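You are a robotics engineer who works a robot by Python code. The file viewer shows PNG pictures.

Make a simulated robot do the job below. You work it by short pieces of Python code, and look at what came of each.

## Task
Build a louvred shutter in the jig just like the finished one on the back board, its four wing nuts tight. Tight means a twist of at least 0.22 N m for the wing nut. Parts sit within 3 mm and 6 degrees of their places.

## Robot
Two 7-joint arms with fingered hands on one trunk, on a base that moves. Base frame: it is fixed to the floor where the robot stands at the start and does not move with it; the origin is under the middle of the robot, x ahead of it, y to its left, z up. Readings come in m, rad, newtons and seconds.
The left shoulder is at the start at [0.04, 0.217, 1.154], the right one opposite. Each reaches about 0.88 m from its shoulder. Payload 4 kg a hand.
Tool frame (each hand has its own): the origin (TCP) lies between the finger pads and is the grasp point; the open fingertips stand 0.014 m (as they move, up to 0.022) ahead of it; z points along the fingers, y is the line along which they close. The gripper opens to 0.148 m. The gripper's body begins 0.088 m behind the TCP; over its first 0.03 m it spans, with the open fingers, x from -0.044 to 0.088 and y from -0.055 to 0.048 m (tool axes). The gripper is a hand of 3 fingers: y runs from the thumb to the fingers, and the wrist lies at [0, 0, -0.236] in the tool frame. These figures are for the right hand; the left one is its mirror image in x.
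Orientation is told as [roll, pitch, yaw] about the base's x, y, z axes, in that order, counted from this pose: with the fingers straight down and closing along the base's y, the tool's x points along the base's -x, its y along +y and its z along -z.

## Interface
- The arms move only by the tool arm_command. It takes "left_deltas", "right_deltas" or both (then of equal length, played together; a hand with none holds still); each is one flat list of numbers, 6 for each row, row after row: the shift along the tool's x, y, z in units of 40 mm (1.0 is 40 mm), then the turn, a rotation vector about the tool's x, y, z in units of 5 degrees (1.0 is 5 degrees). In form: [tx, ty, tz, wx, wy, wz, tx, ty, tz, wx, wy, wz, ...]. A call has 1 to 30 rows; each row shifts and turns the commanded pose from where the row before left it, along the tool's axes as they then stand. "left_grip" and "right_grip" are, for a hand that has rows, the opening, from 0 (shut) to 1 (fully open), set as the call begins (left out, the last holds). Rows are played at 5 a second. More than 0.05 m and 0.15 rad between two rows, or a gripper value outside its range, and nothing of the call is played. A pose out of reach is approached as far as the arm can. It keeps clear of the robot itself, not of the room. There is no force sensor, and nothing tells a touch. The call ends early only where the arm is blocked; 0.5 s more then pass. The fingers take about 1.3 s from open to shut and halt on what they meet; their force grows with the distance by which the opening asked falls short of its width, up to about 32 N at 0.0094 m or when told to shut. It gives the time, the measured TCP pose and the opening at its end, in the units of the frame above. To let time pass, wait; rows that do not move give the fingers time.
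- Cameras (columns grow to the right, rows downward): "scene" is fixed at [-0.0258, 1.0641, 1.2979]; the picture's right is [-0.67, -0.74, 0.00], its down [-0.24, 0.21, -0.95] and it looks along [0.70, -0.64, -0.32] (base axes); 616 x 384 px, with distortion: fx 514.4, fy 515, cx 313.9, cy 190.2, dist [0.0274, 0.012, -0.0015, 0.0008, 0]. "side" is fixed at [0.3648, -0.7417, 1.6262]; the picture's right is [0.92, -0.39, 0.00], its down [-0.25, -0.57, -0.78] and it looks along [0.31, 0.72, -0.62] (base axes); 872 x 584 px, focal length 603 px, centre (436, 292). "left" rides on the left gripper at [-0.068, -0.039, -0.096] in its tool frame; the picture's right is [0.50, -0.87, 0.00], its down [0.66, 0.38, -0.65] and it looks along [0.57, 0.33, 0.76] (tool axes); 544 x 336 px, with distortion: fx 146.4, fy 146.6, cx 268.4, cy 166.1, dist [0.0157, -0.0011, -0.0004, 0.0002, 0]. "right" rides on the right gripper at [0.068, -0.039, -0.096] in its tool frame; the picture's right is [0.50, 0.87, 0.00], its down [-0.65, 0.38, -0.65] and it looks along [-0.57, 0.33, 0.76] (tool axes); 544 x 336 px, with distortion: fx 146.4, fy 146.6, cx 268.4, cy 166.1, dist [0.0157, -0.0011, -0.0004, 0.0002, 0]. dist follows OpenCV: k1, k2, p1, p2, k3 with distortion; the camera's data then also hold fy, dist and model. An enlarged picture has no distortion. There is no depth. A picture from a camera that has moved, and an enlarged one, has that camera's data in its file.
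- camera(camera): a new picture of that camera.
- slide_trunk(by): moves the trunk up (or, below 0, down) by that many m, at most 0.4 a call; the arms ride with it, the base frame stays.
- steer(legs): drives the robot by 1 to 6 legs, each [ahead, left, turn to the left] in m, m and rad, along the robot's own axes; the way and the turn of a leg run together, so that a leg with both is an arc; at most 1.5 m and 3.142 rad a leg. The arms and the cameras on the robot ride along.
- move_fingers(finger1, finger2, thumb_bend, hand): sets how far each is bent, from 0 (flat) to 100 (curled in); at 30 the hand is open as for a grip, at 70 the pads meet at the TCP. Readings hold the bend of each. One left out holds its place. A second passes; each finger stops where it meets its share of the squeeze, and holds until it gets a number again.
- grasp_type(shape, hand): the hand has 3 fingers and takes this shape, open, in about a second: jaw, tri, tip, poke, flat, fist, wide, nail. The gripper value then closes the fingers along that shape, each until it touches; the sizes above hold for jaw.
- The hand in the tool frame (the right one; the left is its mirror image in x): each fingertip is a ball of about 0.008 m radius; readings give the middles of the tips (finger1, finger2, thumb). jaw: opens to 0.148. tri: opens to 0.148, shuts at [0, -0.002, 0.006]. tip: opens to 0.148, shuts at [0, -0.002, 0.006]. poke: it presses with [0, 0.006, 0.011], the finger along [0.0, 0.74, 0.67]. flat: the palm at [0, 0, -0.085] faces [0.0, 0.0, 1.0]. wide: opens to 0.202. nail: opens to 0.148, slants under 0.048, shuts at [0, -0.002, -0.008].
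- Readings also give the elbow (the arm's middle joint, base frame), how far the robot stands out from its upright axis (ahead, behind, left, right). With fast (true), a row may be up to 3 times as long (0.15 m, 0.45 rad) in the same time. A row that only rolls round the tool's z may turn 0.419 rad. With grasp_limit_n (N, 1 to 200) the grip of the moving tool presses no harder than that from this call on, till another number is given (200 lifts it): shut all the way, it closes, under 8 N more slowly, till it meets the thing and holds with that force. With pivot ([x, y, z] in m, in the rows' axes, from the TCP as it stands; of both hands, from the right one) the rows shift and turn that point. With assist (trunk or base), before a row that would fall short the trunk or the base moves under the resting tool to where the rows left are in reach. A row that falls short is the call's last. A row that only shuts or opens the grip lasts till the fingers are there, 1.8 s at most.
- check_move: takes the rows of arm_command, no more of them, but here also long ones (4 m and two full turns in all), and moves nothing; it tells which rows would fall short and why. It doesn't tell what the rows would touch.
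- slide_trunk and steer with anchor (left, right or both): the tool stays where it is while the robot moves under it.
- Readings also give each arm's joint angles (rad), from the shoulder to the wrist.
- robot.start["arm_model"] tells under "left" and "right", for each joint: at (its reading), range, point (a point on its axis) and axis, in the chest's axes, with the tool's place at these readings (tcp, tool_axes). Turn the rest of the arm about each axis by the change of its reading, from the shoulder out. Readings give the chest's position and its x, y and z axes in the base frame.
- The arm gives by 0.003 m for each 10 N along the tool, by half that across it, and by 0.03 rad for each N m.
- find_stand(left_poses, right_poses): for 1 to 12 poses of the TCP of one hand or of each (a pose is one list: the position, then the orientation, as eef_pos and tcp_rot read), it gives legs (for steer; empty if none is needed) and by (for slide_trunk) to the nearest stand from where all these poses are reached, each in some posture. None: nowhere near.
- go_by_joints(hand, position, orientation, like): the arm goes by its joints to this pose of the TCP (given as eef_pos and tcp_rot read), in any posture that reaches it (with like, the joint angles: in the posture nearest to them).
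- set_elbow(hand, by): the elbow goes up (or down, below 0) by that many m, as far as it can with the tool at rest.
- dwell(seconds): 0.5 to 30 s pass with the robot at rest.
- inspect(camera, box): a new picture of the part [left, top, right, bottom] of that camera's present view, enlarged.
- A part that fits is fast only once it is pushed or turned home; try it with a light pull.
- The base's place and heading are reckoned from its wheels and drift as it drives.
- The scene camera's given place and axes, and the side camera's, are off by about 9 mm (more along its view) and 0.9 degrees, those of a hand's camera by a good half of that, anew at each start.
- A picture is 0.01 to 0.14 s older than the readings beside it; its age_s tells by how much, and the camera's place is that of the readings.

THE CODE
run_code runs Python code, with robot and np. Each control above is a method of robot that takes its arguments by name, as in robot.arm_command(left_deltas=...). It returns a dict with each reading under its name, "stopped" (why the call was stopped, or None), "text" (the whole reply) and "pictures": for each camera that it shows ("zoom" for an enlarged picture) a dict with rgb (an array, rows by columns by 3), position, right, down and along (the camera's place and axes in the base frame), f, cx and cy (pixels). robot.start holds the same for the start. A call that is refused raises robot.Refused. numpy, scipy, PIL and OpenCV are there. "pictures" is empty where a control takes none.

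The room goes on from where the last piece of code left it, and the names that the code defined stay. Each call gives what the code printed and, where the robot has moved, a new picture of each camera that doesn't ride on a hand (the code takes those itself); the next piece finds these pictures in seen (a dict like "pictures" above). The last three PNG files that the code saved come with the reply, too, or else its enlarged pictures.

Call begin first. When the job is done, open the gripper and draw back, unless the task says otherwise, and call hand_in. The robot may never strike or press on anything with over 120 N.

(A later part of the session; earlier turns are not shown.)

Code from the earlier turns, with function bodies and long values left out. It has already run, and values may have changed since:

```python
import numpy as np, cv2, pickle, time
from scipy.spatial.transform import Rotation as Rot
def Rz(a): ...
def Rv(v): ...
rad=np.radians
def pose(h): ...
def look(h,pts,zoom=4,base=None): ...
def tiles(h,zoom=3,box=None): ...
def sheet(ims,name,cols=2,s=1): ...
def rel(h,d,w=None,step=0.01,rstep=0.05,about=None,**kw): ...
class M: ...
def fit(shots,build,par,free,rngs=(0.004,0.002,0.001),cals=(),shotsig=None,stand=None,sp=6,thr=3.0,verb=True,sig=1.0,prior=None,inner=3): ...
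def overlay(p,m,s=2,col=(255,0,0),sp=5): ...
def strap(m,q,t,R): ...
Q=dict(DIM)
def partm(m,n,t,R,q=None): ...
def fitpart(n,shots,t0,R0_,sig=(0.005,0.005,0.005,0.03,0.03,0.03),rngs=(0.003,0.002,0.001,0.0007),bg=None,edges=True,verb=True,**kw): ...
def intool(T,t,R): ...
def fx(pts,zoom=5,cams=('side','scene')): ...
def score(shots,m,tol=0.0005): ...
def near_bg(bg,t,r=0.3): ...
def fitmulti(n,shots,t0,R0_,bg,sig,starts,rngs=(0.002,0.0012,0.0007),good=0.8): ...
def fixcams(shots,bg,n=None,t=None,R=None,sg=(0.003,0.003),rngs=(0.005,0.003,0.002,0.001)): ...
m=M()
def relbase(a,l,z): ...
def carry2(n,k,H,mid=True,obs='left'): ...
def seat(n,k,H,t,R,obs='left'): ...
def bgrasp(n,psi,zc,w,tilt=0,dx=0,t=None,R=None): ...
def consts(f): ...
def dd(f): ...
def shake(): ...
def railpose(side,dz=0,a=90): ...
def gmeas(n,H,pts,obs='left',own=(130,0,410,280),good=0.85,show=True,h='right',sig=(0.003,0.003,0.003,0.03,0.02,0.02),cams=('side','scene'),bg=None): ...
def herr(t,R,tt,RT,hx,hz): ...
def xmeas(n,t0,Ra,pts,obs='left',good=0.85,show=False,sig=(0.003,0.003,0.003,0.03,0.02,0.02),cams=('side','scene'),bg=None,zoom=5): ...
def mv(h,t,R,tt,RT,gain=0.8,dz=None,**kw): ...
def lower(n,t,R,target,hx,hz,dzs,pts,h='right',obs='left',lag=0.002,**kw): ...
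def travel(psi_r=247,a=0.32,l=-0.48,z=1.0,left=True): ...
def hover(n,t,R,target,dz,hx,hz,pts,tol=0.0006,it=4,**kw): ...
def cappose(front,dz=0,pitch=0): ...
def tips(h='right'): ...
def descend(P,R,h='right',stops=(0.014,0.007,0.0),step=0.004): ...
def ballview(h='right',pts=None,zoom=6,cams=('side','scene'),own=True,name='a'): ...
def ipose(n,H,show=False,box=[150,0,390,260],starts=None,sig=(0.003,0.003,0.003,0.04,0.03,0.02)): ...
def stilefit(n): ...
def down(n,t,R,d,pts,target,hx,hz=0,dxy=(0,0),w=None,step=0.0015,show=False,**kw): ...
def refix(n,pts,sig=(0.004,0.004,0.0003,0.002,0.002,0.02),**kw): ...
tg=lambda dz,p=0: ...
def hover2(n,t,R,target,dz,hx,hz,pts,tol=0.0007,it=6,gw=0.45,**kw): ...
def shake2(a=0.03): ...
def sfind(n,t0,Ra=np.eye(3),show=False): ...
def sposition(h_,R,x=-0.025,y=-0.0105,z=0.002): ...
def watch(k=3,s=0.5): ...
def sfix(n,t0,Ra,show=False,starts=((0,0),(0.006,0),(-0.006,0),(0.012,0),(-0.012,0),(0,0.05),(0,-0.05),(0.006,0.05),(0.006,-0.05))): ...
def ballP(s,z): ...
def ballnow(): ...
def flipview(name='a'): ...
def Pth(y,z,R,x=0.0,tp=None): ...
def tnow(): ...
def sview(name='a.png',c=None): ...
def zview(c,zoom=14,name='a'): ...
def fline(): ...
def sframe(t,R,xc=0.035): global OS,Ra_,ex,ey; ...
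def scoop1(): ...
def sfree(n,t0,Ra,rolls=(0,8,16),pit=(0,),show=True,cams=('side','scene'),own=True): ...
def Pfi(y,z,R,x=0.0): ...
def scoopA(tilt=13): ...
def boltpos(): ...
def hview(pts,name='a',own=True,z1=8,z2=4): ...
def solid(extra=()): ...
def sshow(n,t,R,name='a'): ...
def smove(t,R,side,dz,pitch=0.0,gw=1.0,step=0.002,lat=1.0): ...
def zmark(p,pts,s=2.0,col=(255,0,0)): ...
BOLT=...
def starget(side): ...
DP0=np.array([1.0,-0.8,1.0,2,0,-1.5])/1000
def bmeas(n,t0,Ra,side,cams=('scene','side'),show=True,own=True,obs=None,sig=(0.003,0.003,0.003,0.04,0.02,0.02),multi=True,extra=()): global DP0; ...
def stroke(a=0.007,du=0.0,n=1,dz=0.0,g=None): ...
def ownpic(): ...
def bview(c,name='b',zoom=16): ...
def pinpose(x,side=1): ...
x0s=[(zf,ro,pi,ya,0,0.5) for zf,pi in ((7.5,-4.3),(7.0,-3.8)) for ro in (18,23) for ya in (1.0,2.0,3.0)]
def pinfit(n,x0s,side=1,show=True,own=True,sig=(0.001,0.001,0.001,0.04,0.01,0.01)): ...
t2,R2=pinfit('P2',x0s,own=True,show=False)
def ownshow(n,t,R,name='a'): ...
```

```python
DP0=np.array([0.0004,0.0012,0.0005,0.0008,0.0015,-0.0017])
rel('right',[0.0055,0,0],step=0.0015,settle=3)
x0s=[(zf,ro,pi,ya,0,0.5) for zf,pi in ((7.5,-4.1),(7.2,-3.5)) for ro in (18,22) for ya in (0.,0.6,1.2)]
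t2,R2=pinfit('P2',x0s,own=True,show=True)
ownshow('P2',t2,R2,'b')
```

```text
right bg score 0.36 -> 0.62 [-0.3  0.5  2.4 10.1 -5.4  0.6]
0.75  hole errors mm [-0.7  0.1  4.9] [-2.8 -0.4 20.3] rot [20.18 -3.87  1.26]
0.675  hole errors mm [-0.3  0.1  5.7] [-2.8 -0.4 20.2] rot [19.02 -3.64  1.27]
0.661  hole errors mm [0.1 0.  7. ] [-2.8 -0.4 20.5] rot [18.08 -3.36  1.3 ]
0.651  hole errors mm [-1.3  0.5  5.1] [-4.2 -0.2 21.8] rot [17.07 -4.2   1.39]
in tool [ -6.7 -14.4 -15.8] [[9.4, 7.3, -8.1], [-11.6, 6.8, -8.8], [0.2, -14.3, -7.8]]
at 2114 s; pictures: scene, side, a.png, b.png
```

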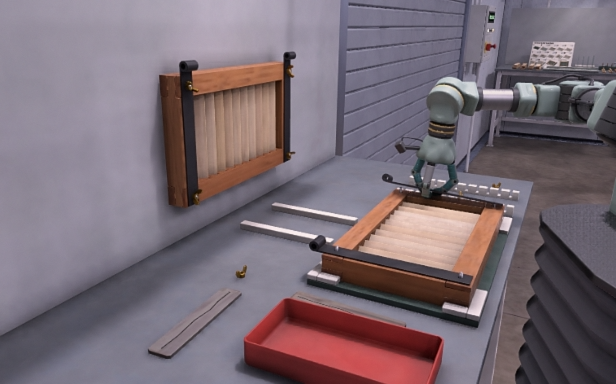

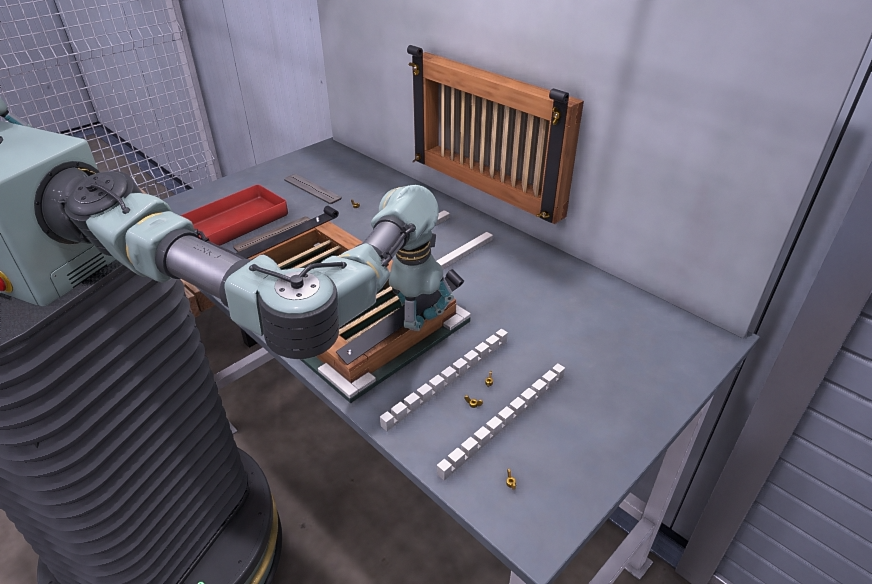

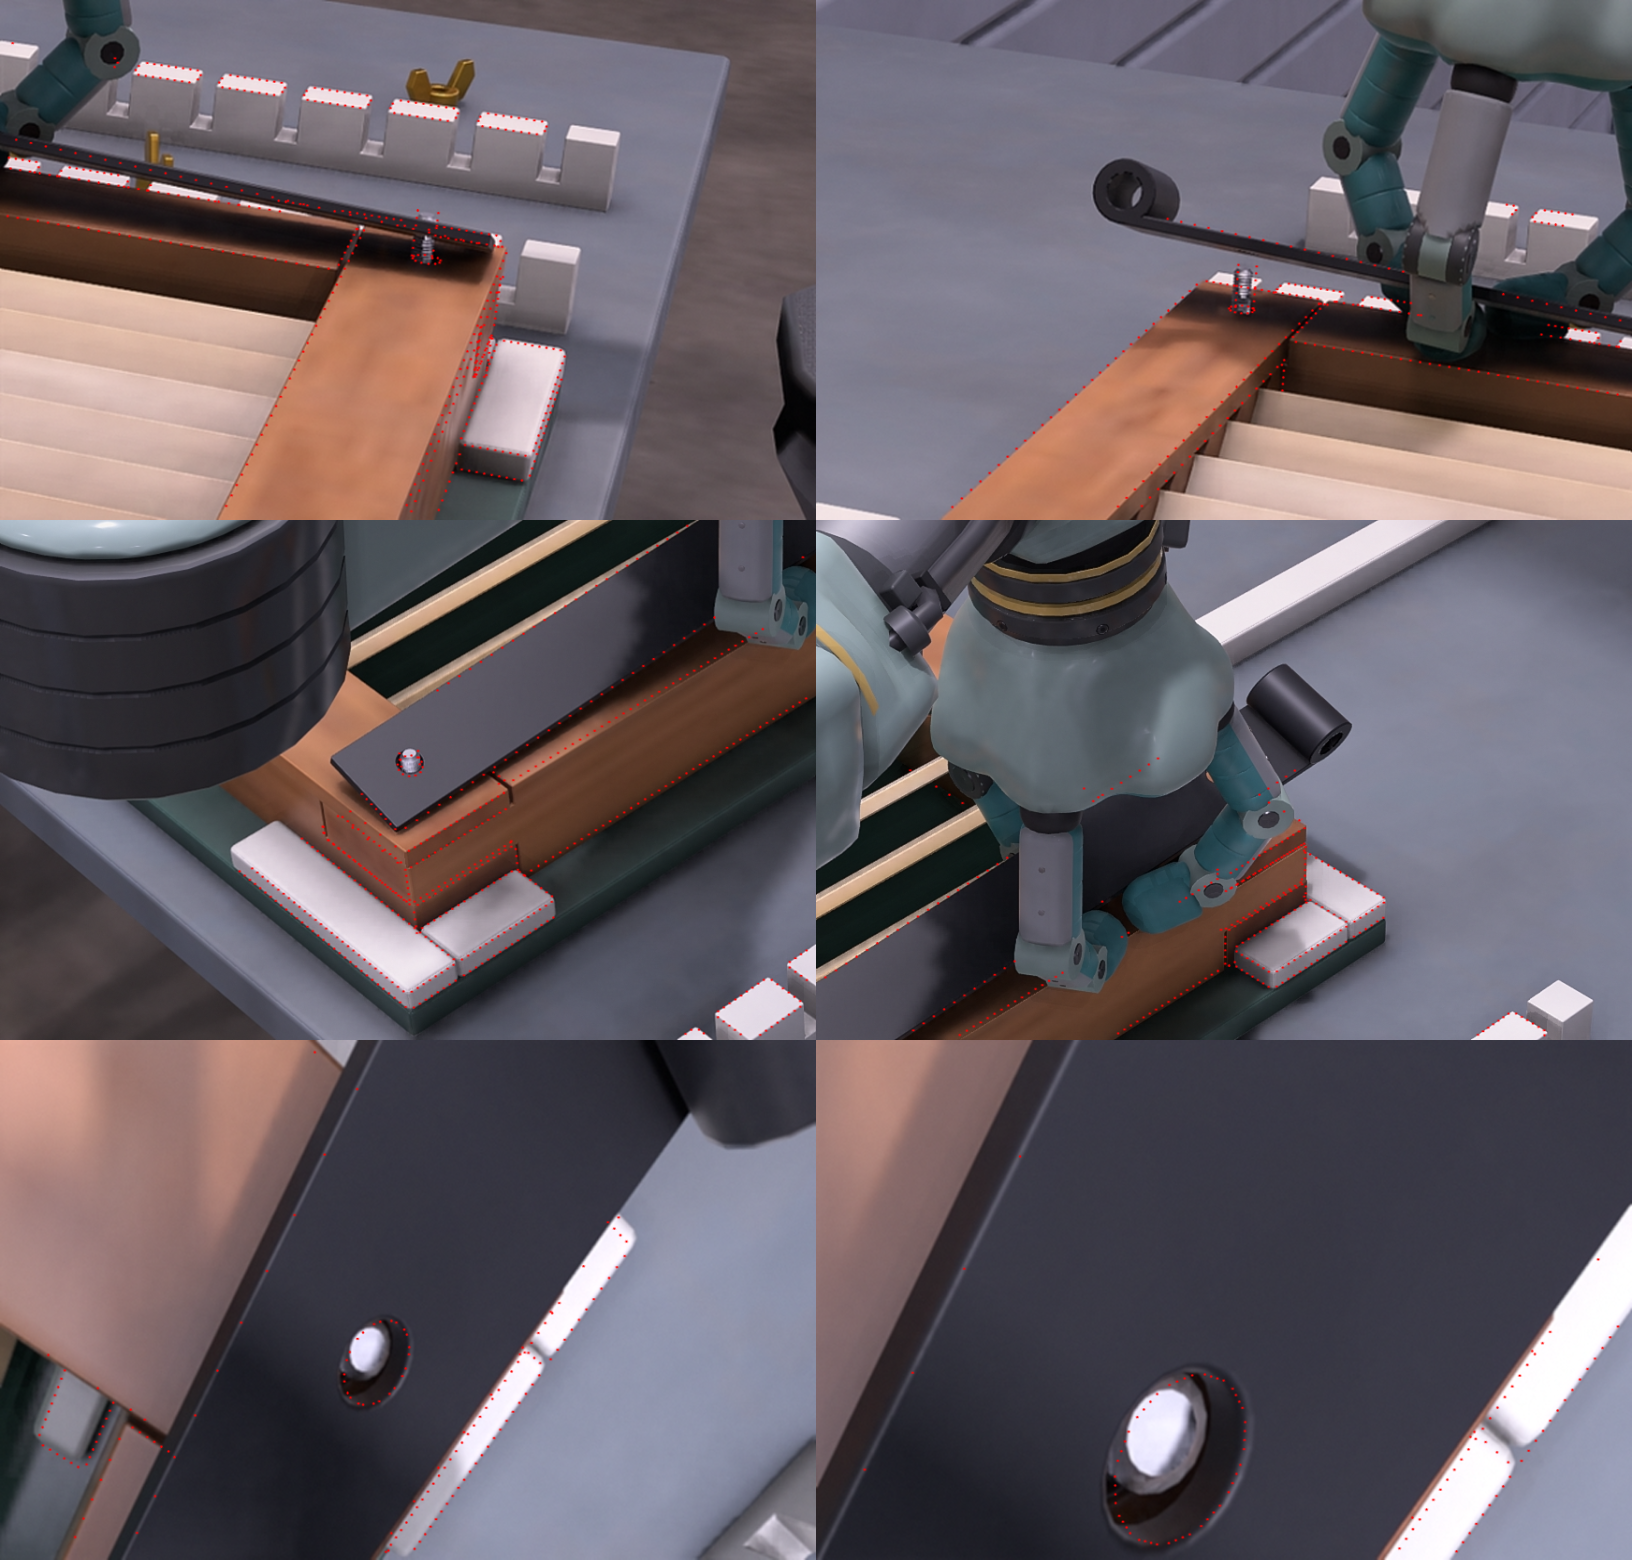

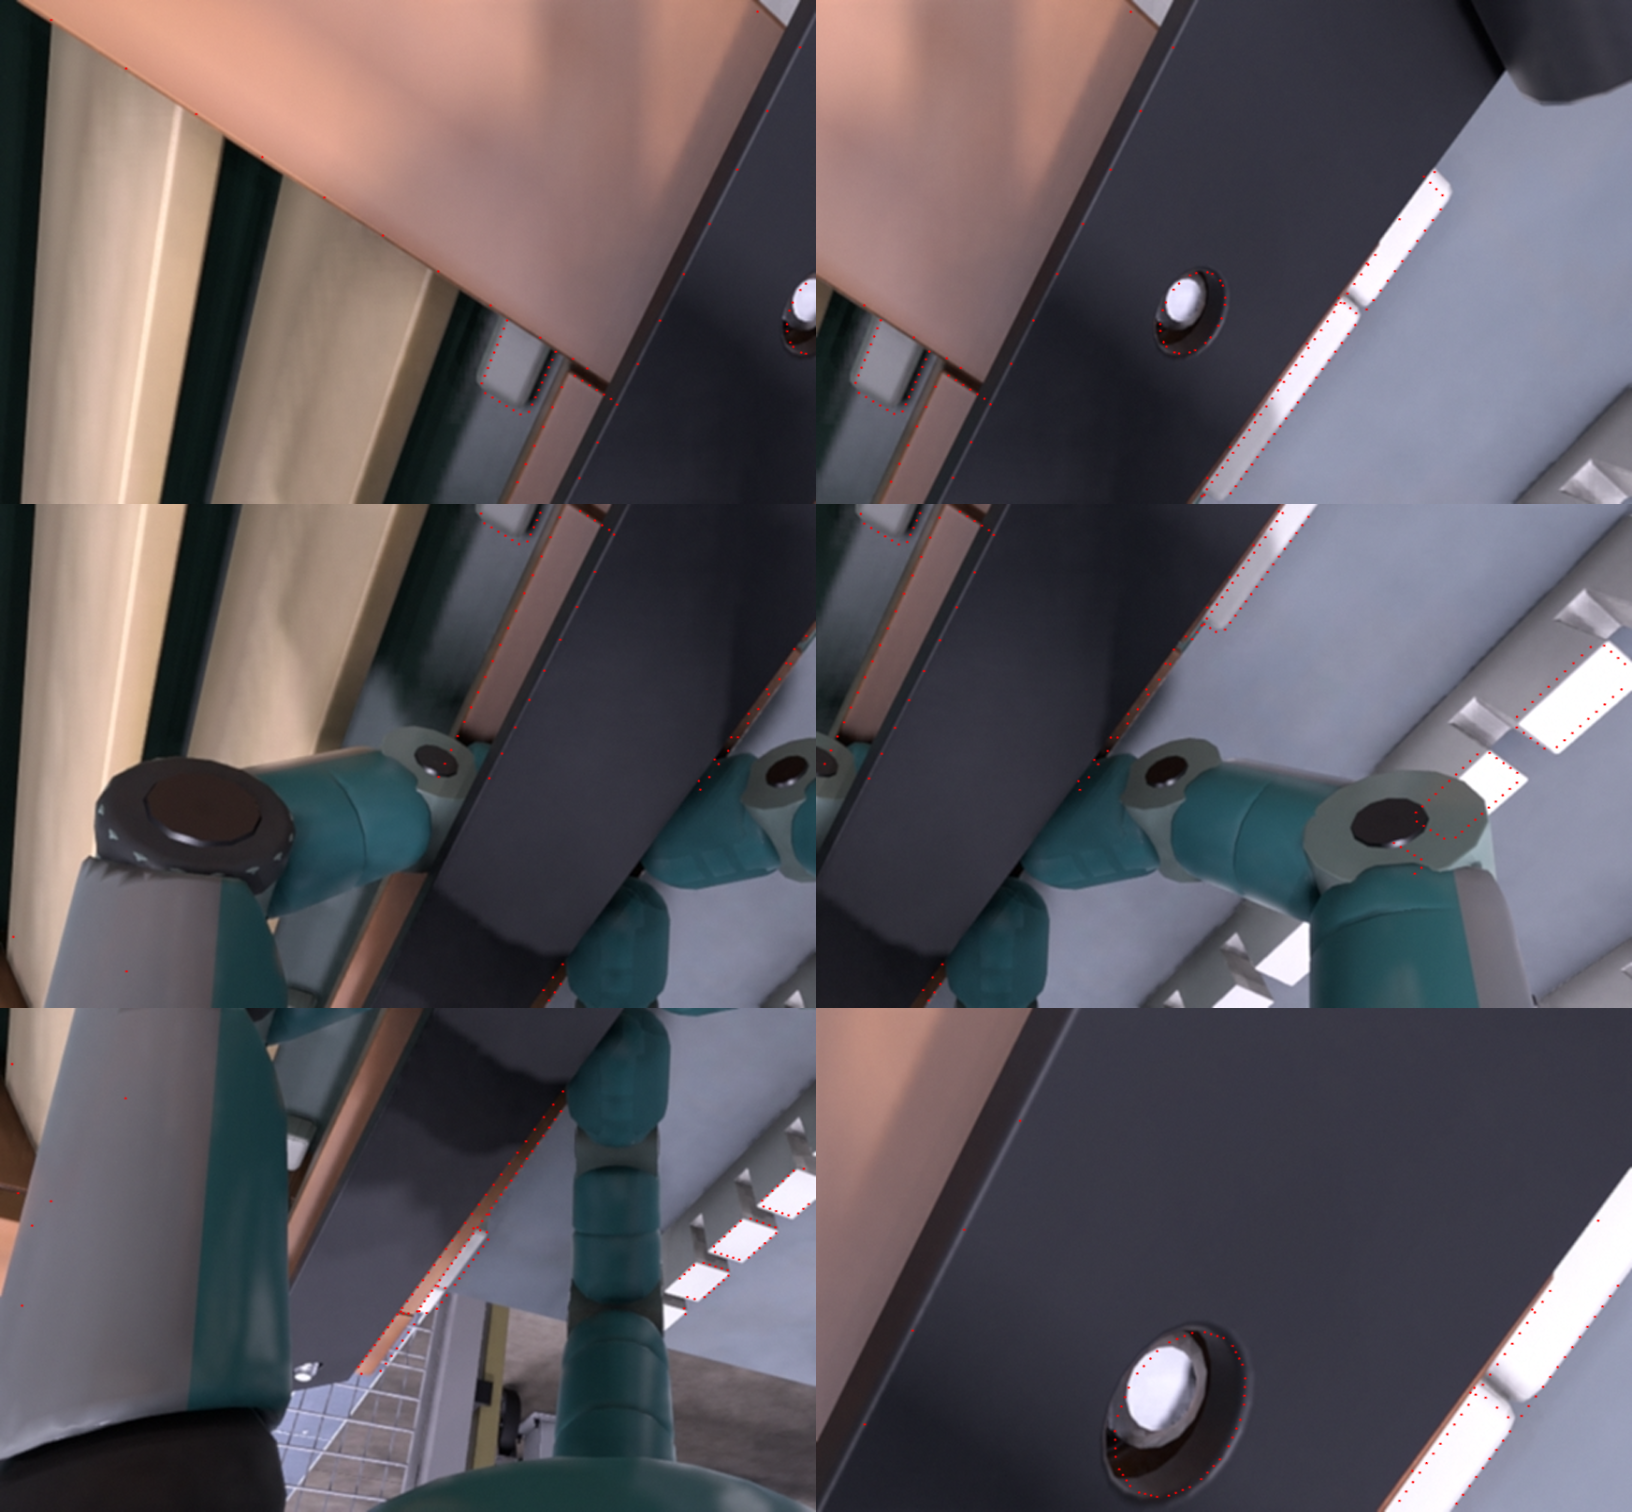

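```python
def xof(t,R,side=1):
    tt,RT=starget(side); ya,pi,ro=np.degrees(Rot.from_matrix(RT.T@R).as_euler('ZYX'))
    h=t+R@[-0.1101,0,0.0015]
    return ((h[2]-0.9047)*1000,ro,pi,ya,0,0.3)
def pm(show=True):
    global t2,R2
    zf,ro,pi,ya,_,_=xof(t2,R2)
    x0s=[(zf+dz,ro+dr,pi+dp,ya+dy,0,0.3) for dz,dr,dp in((0,0,0),(0.7,3,0.8),(1.2,6,1.6),(-0.7,-3,0.5)) for dy in (0,-0.5,0.5)]
    t2,R2=pinfit('P2',x0s,own=True,show=show)
    print(np.round(xof(t2,R2),2))
print(np.round(xof(t2,R2),2))
stroke(a=0.005,du=0.0002,g=0.021/0.148)
pm()
```

```text
[ 6.38 20.17 -4.01  0.56  0.    0.3 ]
    right bg score 0.42 -> 0.58 [-0.5  1.   1.   4.8 -5.   2.7]
0.601  hole errors mm [-0.6  0.2  4.9] [ 0.7 -0.3 19.6] rot [20.14 -3.84  0.36]
0.464  hole errors mm [ 0.2 -0.6  6.6] [ 0.3 -0.8 15.8] rot [25.47 -2.37  0.53]
0.433  hole errors mm [-0.3 -0.8  5.1] [ 0.1 -1.1 16.7] rot [16.28 -3.02  0.34]
0.432  hole errors mm [-0.1 -0.2  5.9] [ 0.1 -0.4 17. ] rot [25.   -2.87  0.58]
in tool [ -5.8 -14.1 -14.5] [[15.2, 8.3, -8.8], [-16.8, 8.8, -8.0], [0.3, -18.8, -7.7]]
[ 6.44 20.15 -3.82 -0.32  0.    0.3 ]
at 2118 s; pictures: scene, side, a.png
```

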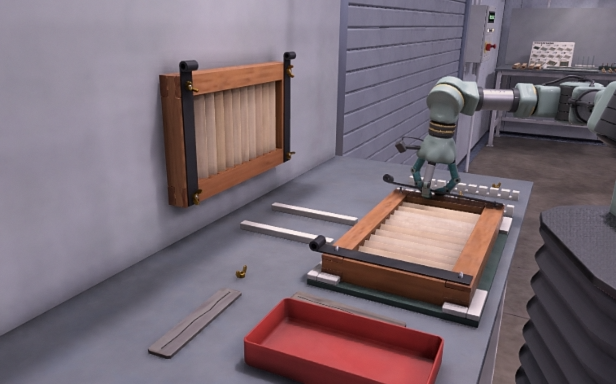

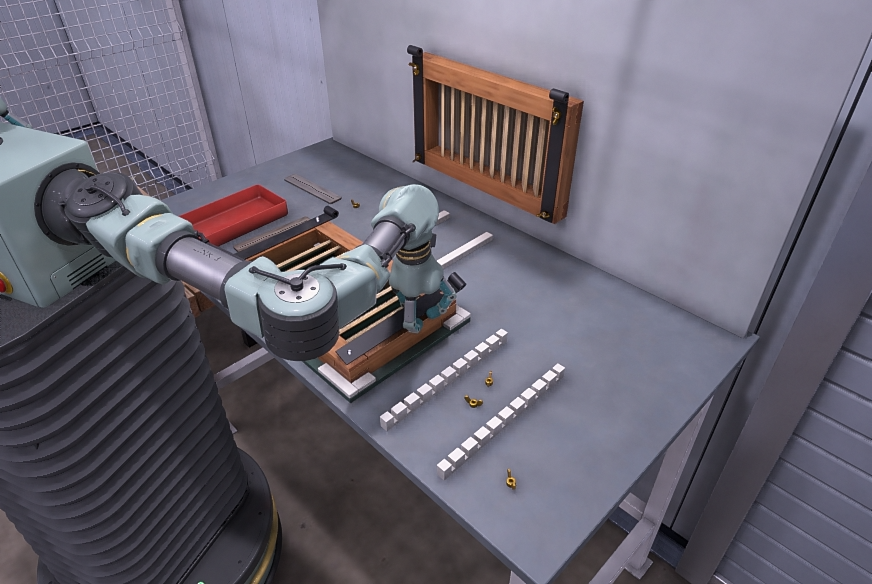

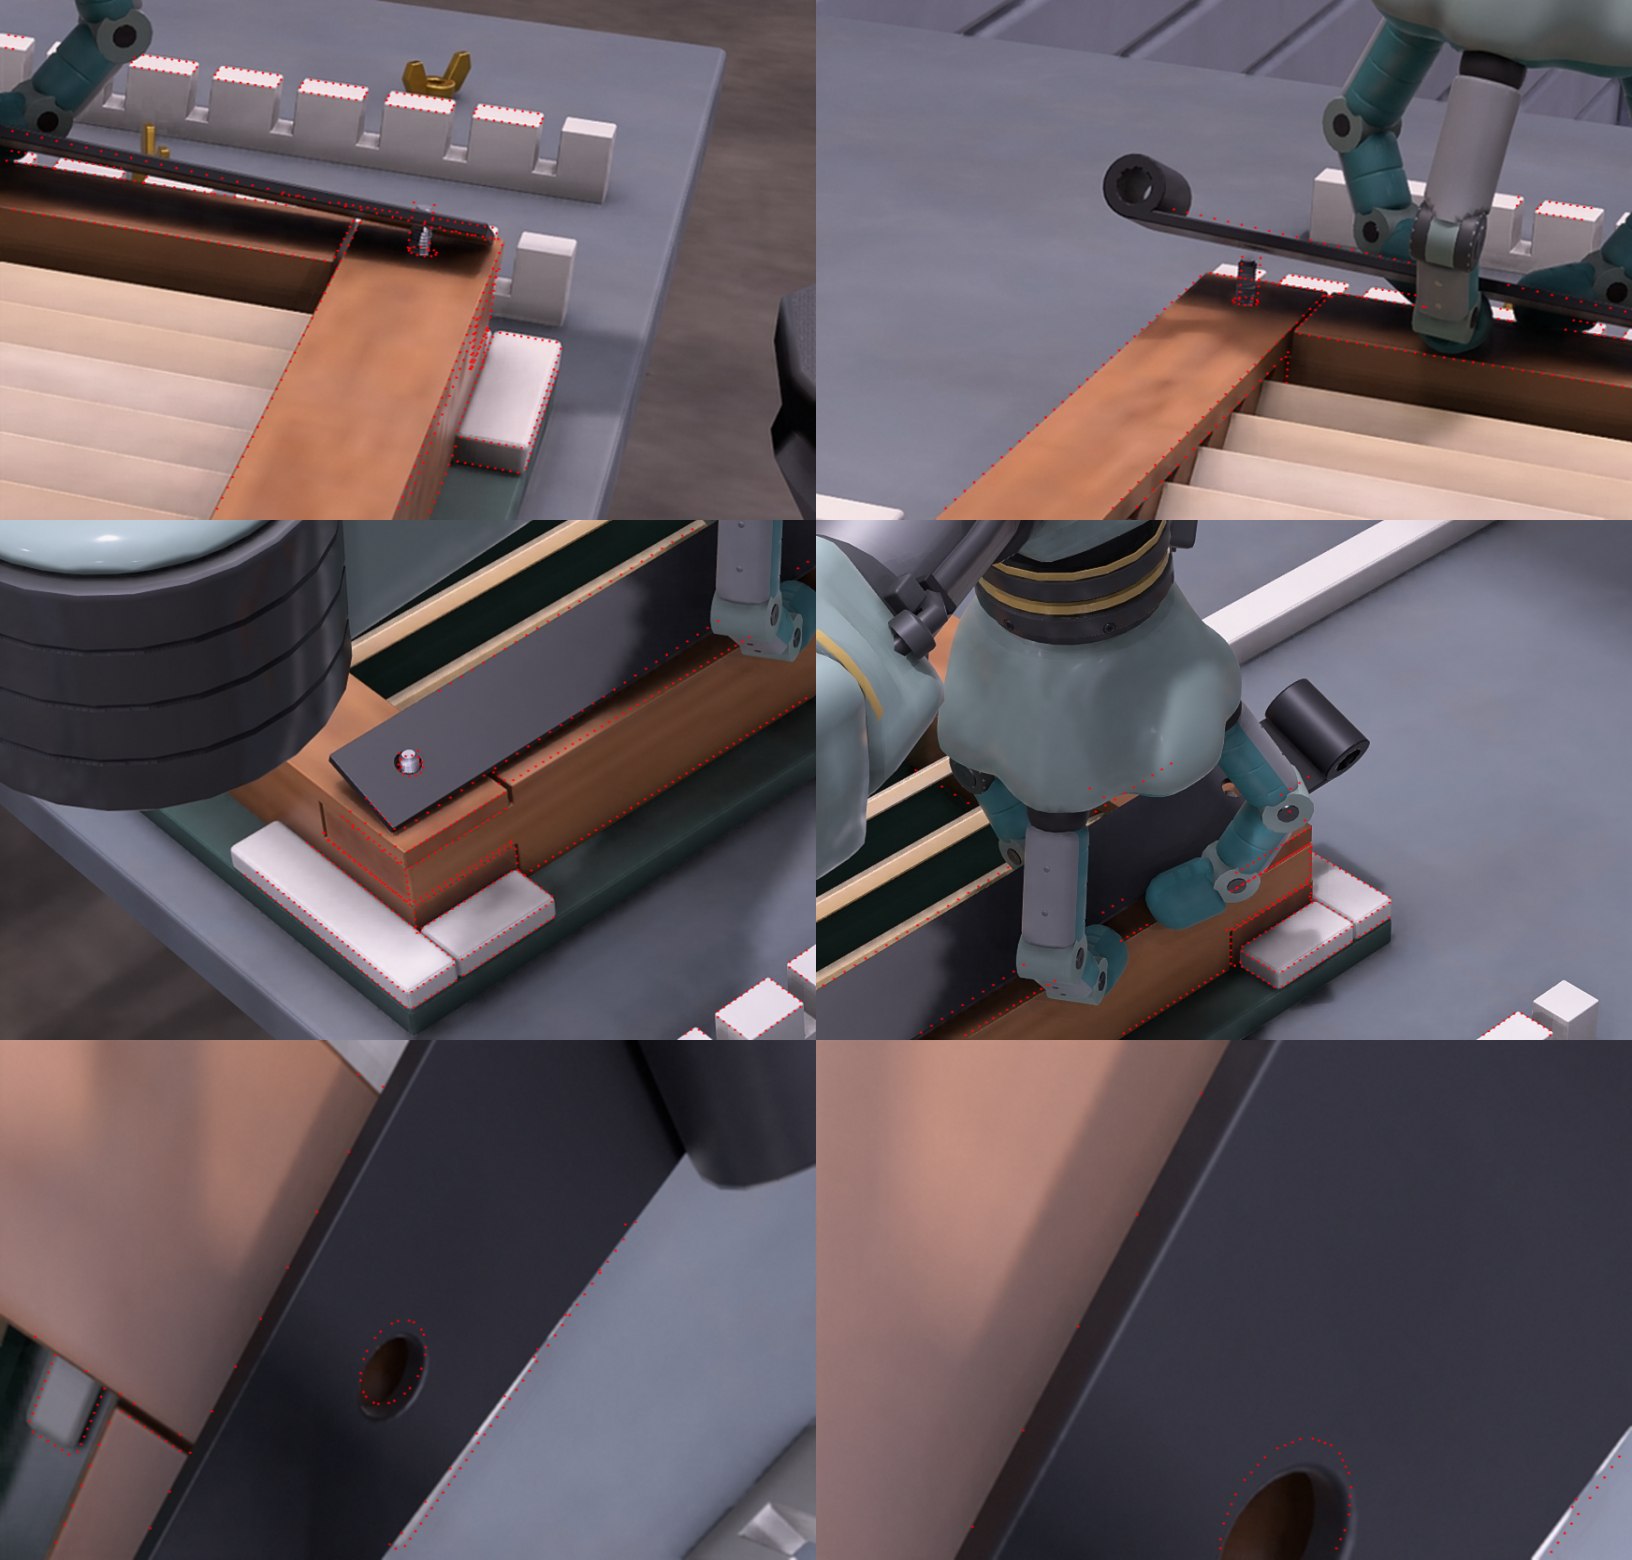

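```python
for f in (M.circ,M.at,M.box,fitpart,score,fixcams,overlay): dd(f)
print([k for k in dir(M) if not k.startswith('__')])
```

```text
circ np arange|self n 1 + () 2 * np pi * n / =>a, r; np cos|self np pi n / () / =>r; np array|self c () np stack|self r np cos|self a () * r np sin|self a () * 0 a * 1 () + =>P; range n () =>i, s; edge|self P, i P, i 1 + w ('w',) ()
at np array|self t float () s =>t; R np eye|self 3 () R s =>R; tag, s =>tag; s
box np array|self lo float () =>lo; np array|self hi float () =>hi; np minimum|self lo, hi () np maximum|self lo, hi () =>hi, lo; lo, hi =>c; np eye|self 3 () =>I; solid s B append|self s R lo, hi + 2 / @ s t + s R copy|self () hi, lo - 2 / () range 3 () =>ax; ((1, 2), (0, 2), (0, 1)) ax =>j, k; (0, 1) =>a; (0, 1) =>b; ax 2 bool(==) 'v' b 't' 'b' =>kind; kind, edges 'xyz' j '-+' a + skip 'xyz' k '-+' b + skip lo copy|self () =>A, c; a j A, j =>; c, b k A, k =>; A copy|self () =>B_; hi, ax B_ ax =>; s edge|self A B_ I, j 2 a * 1 - * I, k 2 b * 1 - * w, kind 'b' bool(==) 0.5 1 * ('w',) ()
fitpart dict 0.0 0.0 0.0 0.0 0.0 0.0 ('x', 'y', 'z', 'rx', 'ry', 'rz') () =>par; bg M () bg =>base; R0_ base edges n t0 <code object b at 0x7f30306b4940, file "<string>", line 12> =>b; fit shots, b par dict zip par, sig () () rngs, verb ('rngs', 'verb') kw () t0 R0_ par 'x' par 'y' par 'z' @ + R0_ Rv par 'rx' par 'ry' par 'rz' () @
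score m arr|self () =>E; 0 =>tot; 0 =>n; shots =>sh; sh =>p; samples p, m 6 E () =>s0; s0 n, s0 'w' sum|self () += =>n; measure p, m 0.001 6 2.5 E () =>s; s tot, s 'w' np clip|self s 'g' 6 / 0 1 () * np exp|self -0.5 s 'off' np maximum|self tol, s 'px' * 0.7 () / 2 ** * () * sum|self () += =>tot; tot max n 1 () /
fixcams M () =>m; list bg E () m =>E; list bg B () m =>B; n M () =>mp; partm mp, n t, R () m B list mp B () += =>B; shots =>sh; sh 0 'cam' ('left', 'right') score sh m () =>s0, sh; 0 'dp' copy|self () =>d0; fit sh m <code object <lambda> at 0x7f3030ba0d30, file "code132", line 8> rngs, sg False 8 2 ('rngs', 'shotsig', 'verb', 'sp', 'inner') () score sh m () =>s1; s1, s0 bool(<) sh =>p, d0; copy|self () p 'dp' =>; print '   ' sh 0 'cam' 'bg score %.2f -> %.2f' s0, s1 % np round|self sh 0 'dp' 1000 * 1 () ()
overlay cv2 resize|self p 'rgb' None s, s cv2 INTER_CUBIC ('fx', 'fy', 'interpolation') () =>im; samples p, m sp, s / 1.5 * () =>q; q q 'uv' =>uv; cv2 circle|self im int uv 0 0.5 + s * 0.5 - 16 * () int uv 1 0.5 + s * 0.5 - 16 * () 10 col -1 cv2 LINE_AA 4 () im
['arr', 'at', 'box', 'circ', 'cyl', 'edge']
at 2118 s; pictures: none, as the robot has not moved
```

```python
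def ring(m,c,R,r,w=2,n=16):
    a=np.arange(n+1)*2*np.pi/n; rr=r/np.cos(np.pi/n)**0.5
    P=np.stack([c[0]+rr*np.cos(a),c[1]+0*a,c[2]+rr*np.sin(a)],1)
    for i in range(n): m.edge(P[i],P[i+1],w=w)
KN=dict(x=0.15,z=0.009,r=0.009,ri=0.0045,y=0.0162)
kc=t2+R2@[0.15,0,0.009]
ps=[s[0] for s in fx([kc],16,('side','scene'))]
m=M(); m.at(t2,R2)
for s in(-1,1):
    ring(m,(KN['x'],s*KN['y'],KN['z']),None,KN['r']); ring(m,(KN['x'],s*KN['y'],KN['z']),None,KN['ri'])
ims=[np.clip(255*(overlay(p,m,s=816/p['rgb'].shape[1])/255.)**0.7,0,255).astype(np.uint8) for p in ps]
# the seated left strap, for the knuckle's sizes
t1,R1=starget(-1)
ps1=[s[0] for s in fx([t1+R1@[0.15,0,0.009]],16,('side','scene'))]
m=M(); m.at(t1,R1)
for s in(-1,1):
    ring(m,(KN['x'],s*KN['y'],KN['z']),None,KN['r']); ring(m,(KN['x'],s*KN['y'],KN['z']),None,KN['ri'])
ims+=[np.clip(255*(overlay(p,m,s=816/p['rgb'].shape[1])/255.)**0.7,0,255).astype(np.uint8) for p in ps1]
sheet(ims,'a',cols=2)
```

```text
at 2118 s; pictures: a.png
```

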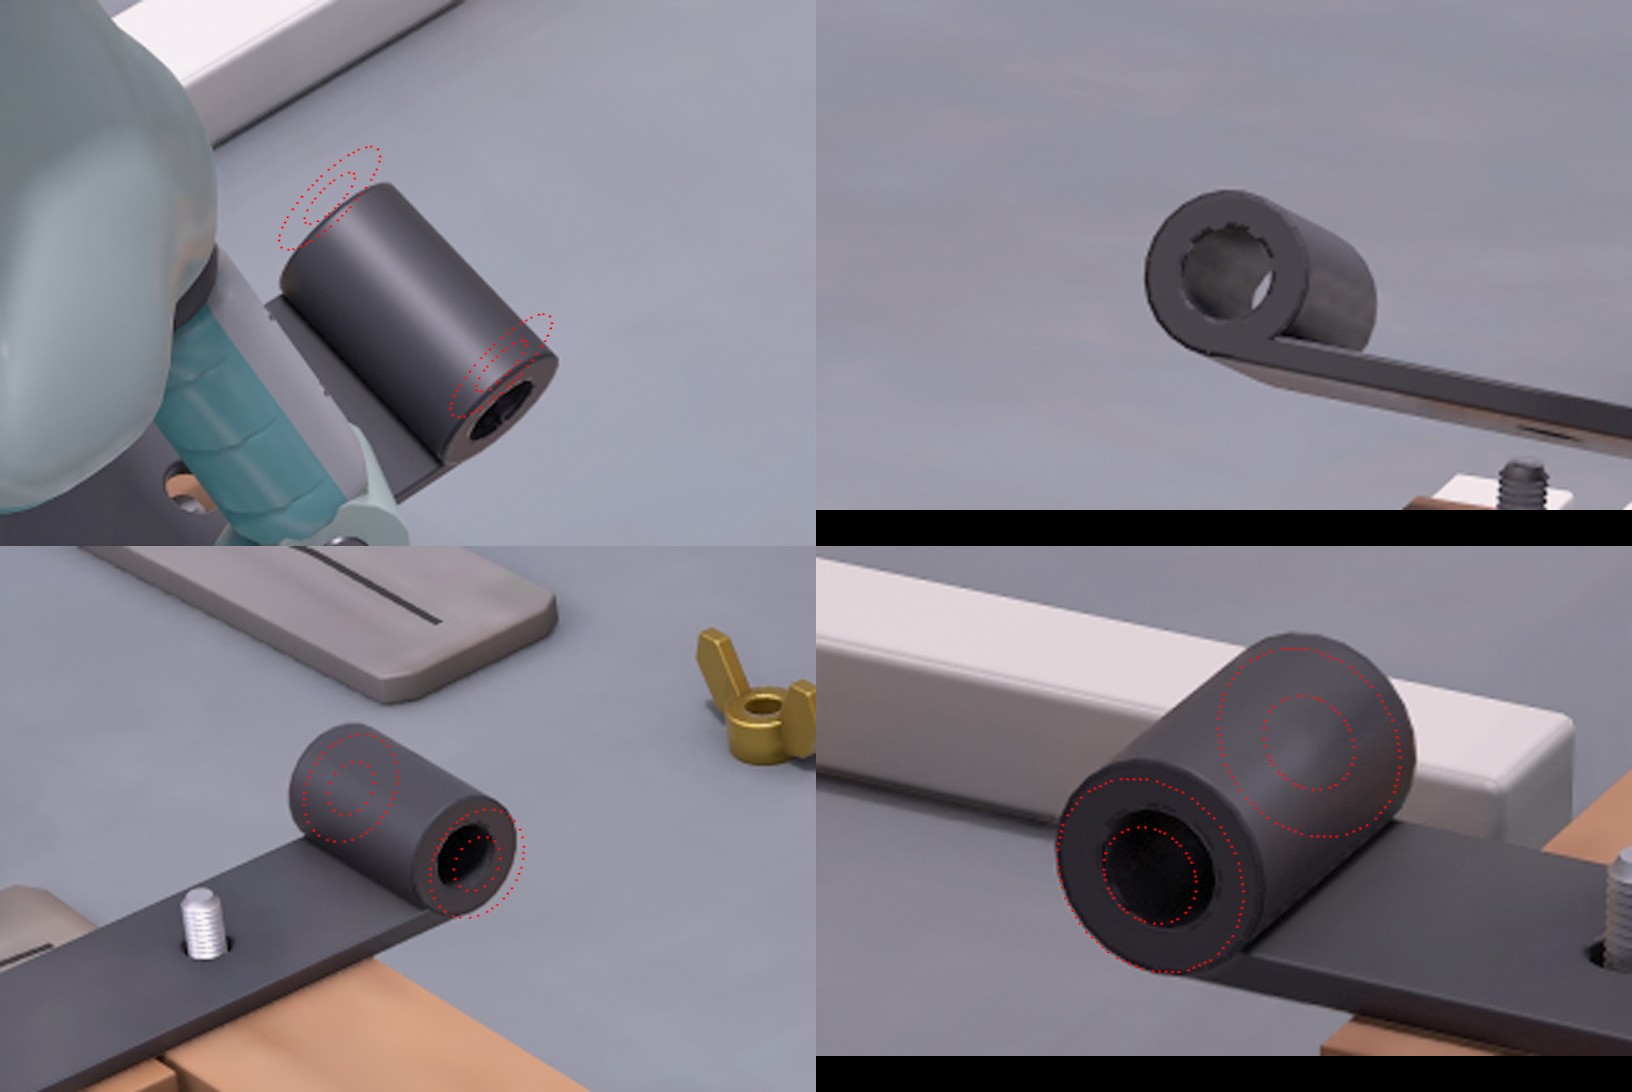

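```python
strap_old=strap
Q.update(dict(knx=0.149,knz=0.010,knr=0.010,kni=0.0055))
def strap(m,q,t,R):
    m.at(t,R)
    m.box([-q['pL0'],-q['pW'],0],[q['pL1']-0.012,q['pW'],q['pH']],'t',skip=('x+',))
    for s in(-1,1): m.circ([s*q['ph'],0,q['pH']],q['phr'],w=2)
    c=np.array([q['knx'],0,q['knz']])
    for s in(-1,1):
        ring(m,c+[0,s*(q['pW']+0.0002),0],None,q['knr'],w=2); ring(m,c+[0,s*(q['pW']+0.0002),0],None,q['kni'],w=1)
    for a in range(0,180,30):
        m.at(t+R@c,R@Rv([0,rad(a),0])); m.box([-0.0093,-q['pW']+0.0003,-0.0025],[0.0093,q['pW']-0.0003,0.0025],'')
    m.at(t,R)
sh1=fx([t1+R1@[0.12,0,0.009],t1+R1@[-0.10,0,0.0]],8,('side','scene'))
def b1(p):
    m=M(); q=dict(Q); q.update({k:p[k] for k in('knx','knz','knr','kni')})
    strap(m,q,t1+[p['x'],p['y'],0],R1@Rz(p['a'])); return m
par=dict(x=0.,y=0.,a=0.,**{k:Q[k] for k in('knx','knz','knr','kni')})
r=fit(sh1,b1,par,dict(x=0.001,y=0.001,a=0.005,knx=0.002,knz=0.001,knr=0.001,kni=0.001),rngs=(0.002,0.0012,0.0007),verb=False)
print({k:round(float(v),5) for k,v in par.items()}, score(sh1,b1(par)))
sheet([cv2.resize(overlay(s[0],b1(par),s=872/s[0]['rgb'].shape[1]),(816,520)) for s in sh1],'a',cols=2)
```

```text
{'x': 0.0005, 'y': -0.0001, 'a': 0.00872, 'knx': 0.14898, 'knz': 0.01028, 'knr': 0.00992, 'kni': 0.00544} 0.6563759445120436
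at 2118 s; pictures: a.png
```

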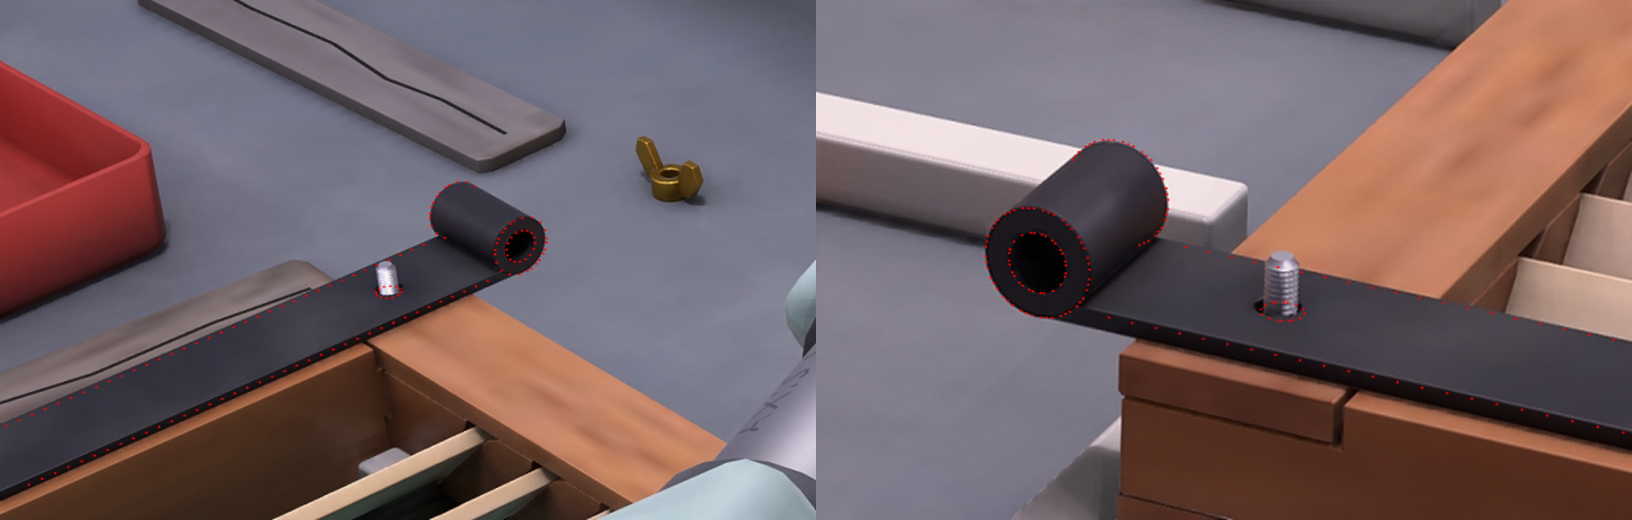

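```python
def b1(p):
    m=M(); q=dict(Q); q.update({k:p[k] for k in('knx','knz','knr','kni')})
    strap(m,q,t1+[p['x'],p['y'],p['z']],R1@Rv([p['rx'],p['ry'],p['a']])); return m
for z0 in (0,0.001,0.002):
    par=dict(x=0.,y=0.,z=z0,a=0.,rx=0.,ry=0.,**{k:Q[k] for k in('knx','knz','knr','kni')})
    r=fit(sh1,b1,par,dict(x=0.001,y=0.001,z=0.001,a=0.005,rx=0.02,ry=0.005,knx=0.002,knz=0.001,knr=0.001,kni=0.001),rngs=(0.0012,0.0007,0.0007),verb=False)
    print({k:round(float(v),5) for k,v in par.items()}, score(sh1,b1(par)))
print(len(sh1),[len(s) for s in sh1])
sheet([cv2.resize(overlay(p,b1(par),s=872/p['rgb'].shape[1]),(816,520)) for s in sh1 for p in s],'a',cols=2)
```

```text
{'x': -0.00063, 'y': -0.00028, 'z': 0.00085, 'a': 0.00251, 'rx': 0.00011, 'ry': -0.00018, 'knx': 0.14905, 'knz': 0.00946, 'knr': 0.00984, 'kni': 0.00547} 0.8828689287768066
{'x': -0.00062, 'y': -0.00026, 'z': 0.00084, 'a': 0.00309, 'rx': 0.00052, 'ry': -0.00038, 'knx': 0.14894, 'knz': 0.00955, 'knr': 0.00992, 'kni': 0.00544} 0.8823845491502471
{'x': -0.0003, 'y': -0.00032, 'z': 0.00107, 'a': 0.0024, 'rx': -0.00801, 'ry': -5e-05, 'knx': 0.14909, 'knz': 0.00947, 'knr': 0.00996, 'kni': 0.00534} 0.8356629244769747
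2 [2, 2]
at 2118 s; pictures: a.png
```

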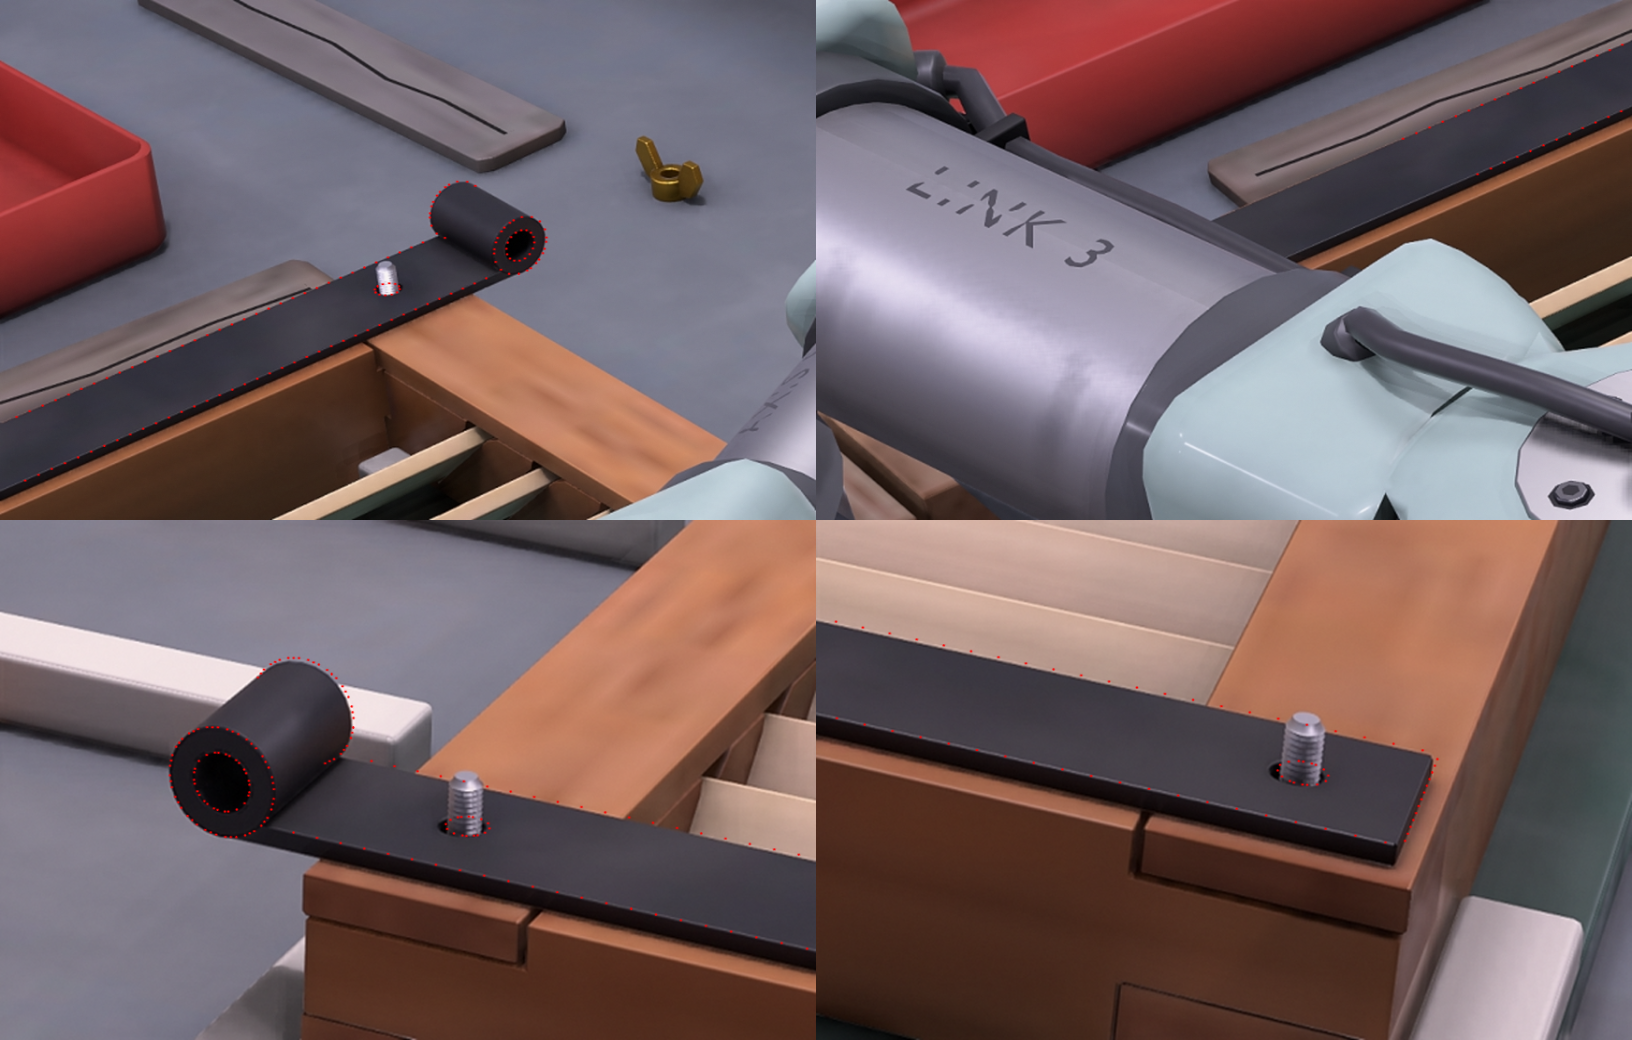

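```python
Q.update(dict(pH=0.0039,knx=0.149,knz=0.0102,knr=0.0099,kni=0.00545))
def pinfit(n,x0s,side=1,show=True,own=False,sig=(0.001,0.001,0.001,0.06,0.015,0.015),sh=None):
    bg=solid(())
    t0,Ra=pinpose(x0s[0],side)
    pts=[t0+Ra@np.array(p) for p in((-0.10,0,-0.008),(0.125,0,-0.002))]
    if sh is None:
        sh=fx(pts=pts,zoom=7,cams=('scene','side'))
    res=[]
    for x in x0s:
        t0,Ra=pinpose(x,side)
        r=fitmulti(n,sh,t0,Ra,bg,sig,[(0,0,0,0,0,0)],(0.002,0.0012,0.0007),0.99)
        res.append(r[0])
    res.sort(key=lambda r:-r[0])
    tt,RT=starget(side)
    for r in res[:3]:
        print(round(r[0],3),end=''); herr(r[1],r[2],tt,RT,0.11,0.002)
    globals()['LASTS']=sh; globals()['LASTB']=bg
    t,R=res[0][1],res[0][2]
    if show:
        m=M(); m.E=list(bg.E); m.B=list(bg.B); partm(m,n,t,R)
        ims=[cv2.resize(overlay(p,m,s=872/p['rgb'].shape[1]),(816,520),interpolation=cv2.INTER_AREA) for s in sh for p in s]
        p=look('right',t+R@[0.11,0,0.0],zoom=6)[0]; ims.append(cv2.resize(np.clip(255*(p['rgb']/255.)**0.7,0,255).astype(np.uint8),(816,520)))
        P,Rr=pose('right'); p=look('right',P,zoom=3)[0]; ims.append(cv2.resize(np.clip(255*(p['rgb']/255.)**0.7,0,255).astype(np.uint8),(816,520)))
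        sheet(ims,'a',cols=2)
    print('in tool',np.round(intool(pose('right'),t+R@[0.035,0,0],R)[0]*1000,1),np.round(tips()*1000,1).tolist())
    return t,R
x0s=[(zf,ro,pi,ya,0,0.) for zf,ro,pi in((7,23,-3.0),(7.5,26,-2.5)) for ya in (-0.4,-1.0,0.2)]
t2,R2=pinfit('P2',x0s); print(np.round(xof(t2,R2),2))
```

```text
0.734  hole errors mm [ 0.1 -0.7  6. ] [ 1.9 -0.9 15.3] rot [25.87 -2.47  0.09]
0.704  hole errors mm [ 0.4 -1.1  6.9] [ 3.1 -1.4 16.6] rot [20.59 -2.62 -0.24]
0.659  hole errors mm [ 0.1 -0.9  6.5] [ 3.3 -1.1 16. ] rot [22.58 -2.6  -0.32]
in tool [ -6.7 -13.4 -12.2] [[15.2, 8.3, -8.8], [-16.8, 8.8, -8.0], [0.3, -18.8, -7.7]]
[ 7.59 25.89 -2.41 -0.46  0.    0.3 ]
at 2118 s; pictures: a.png
```

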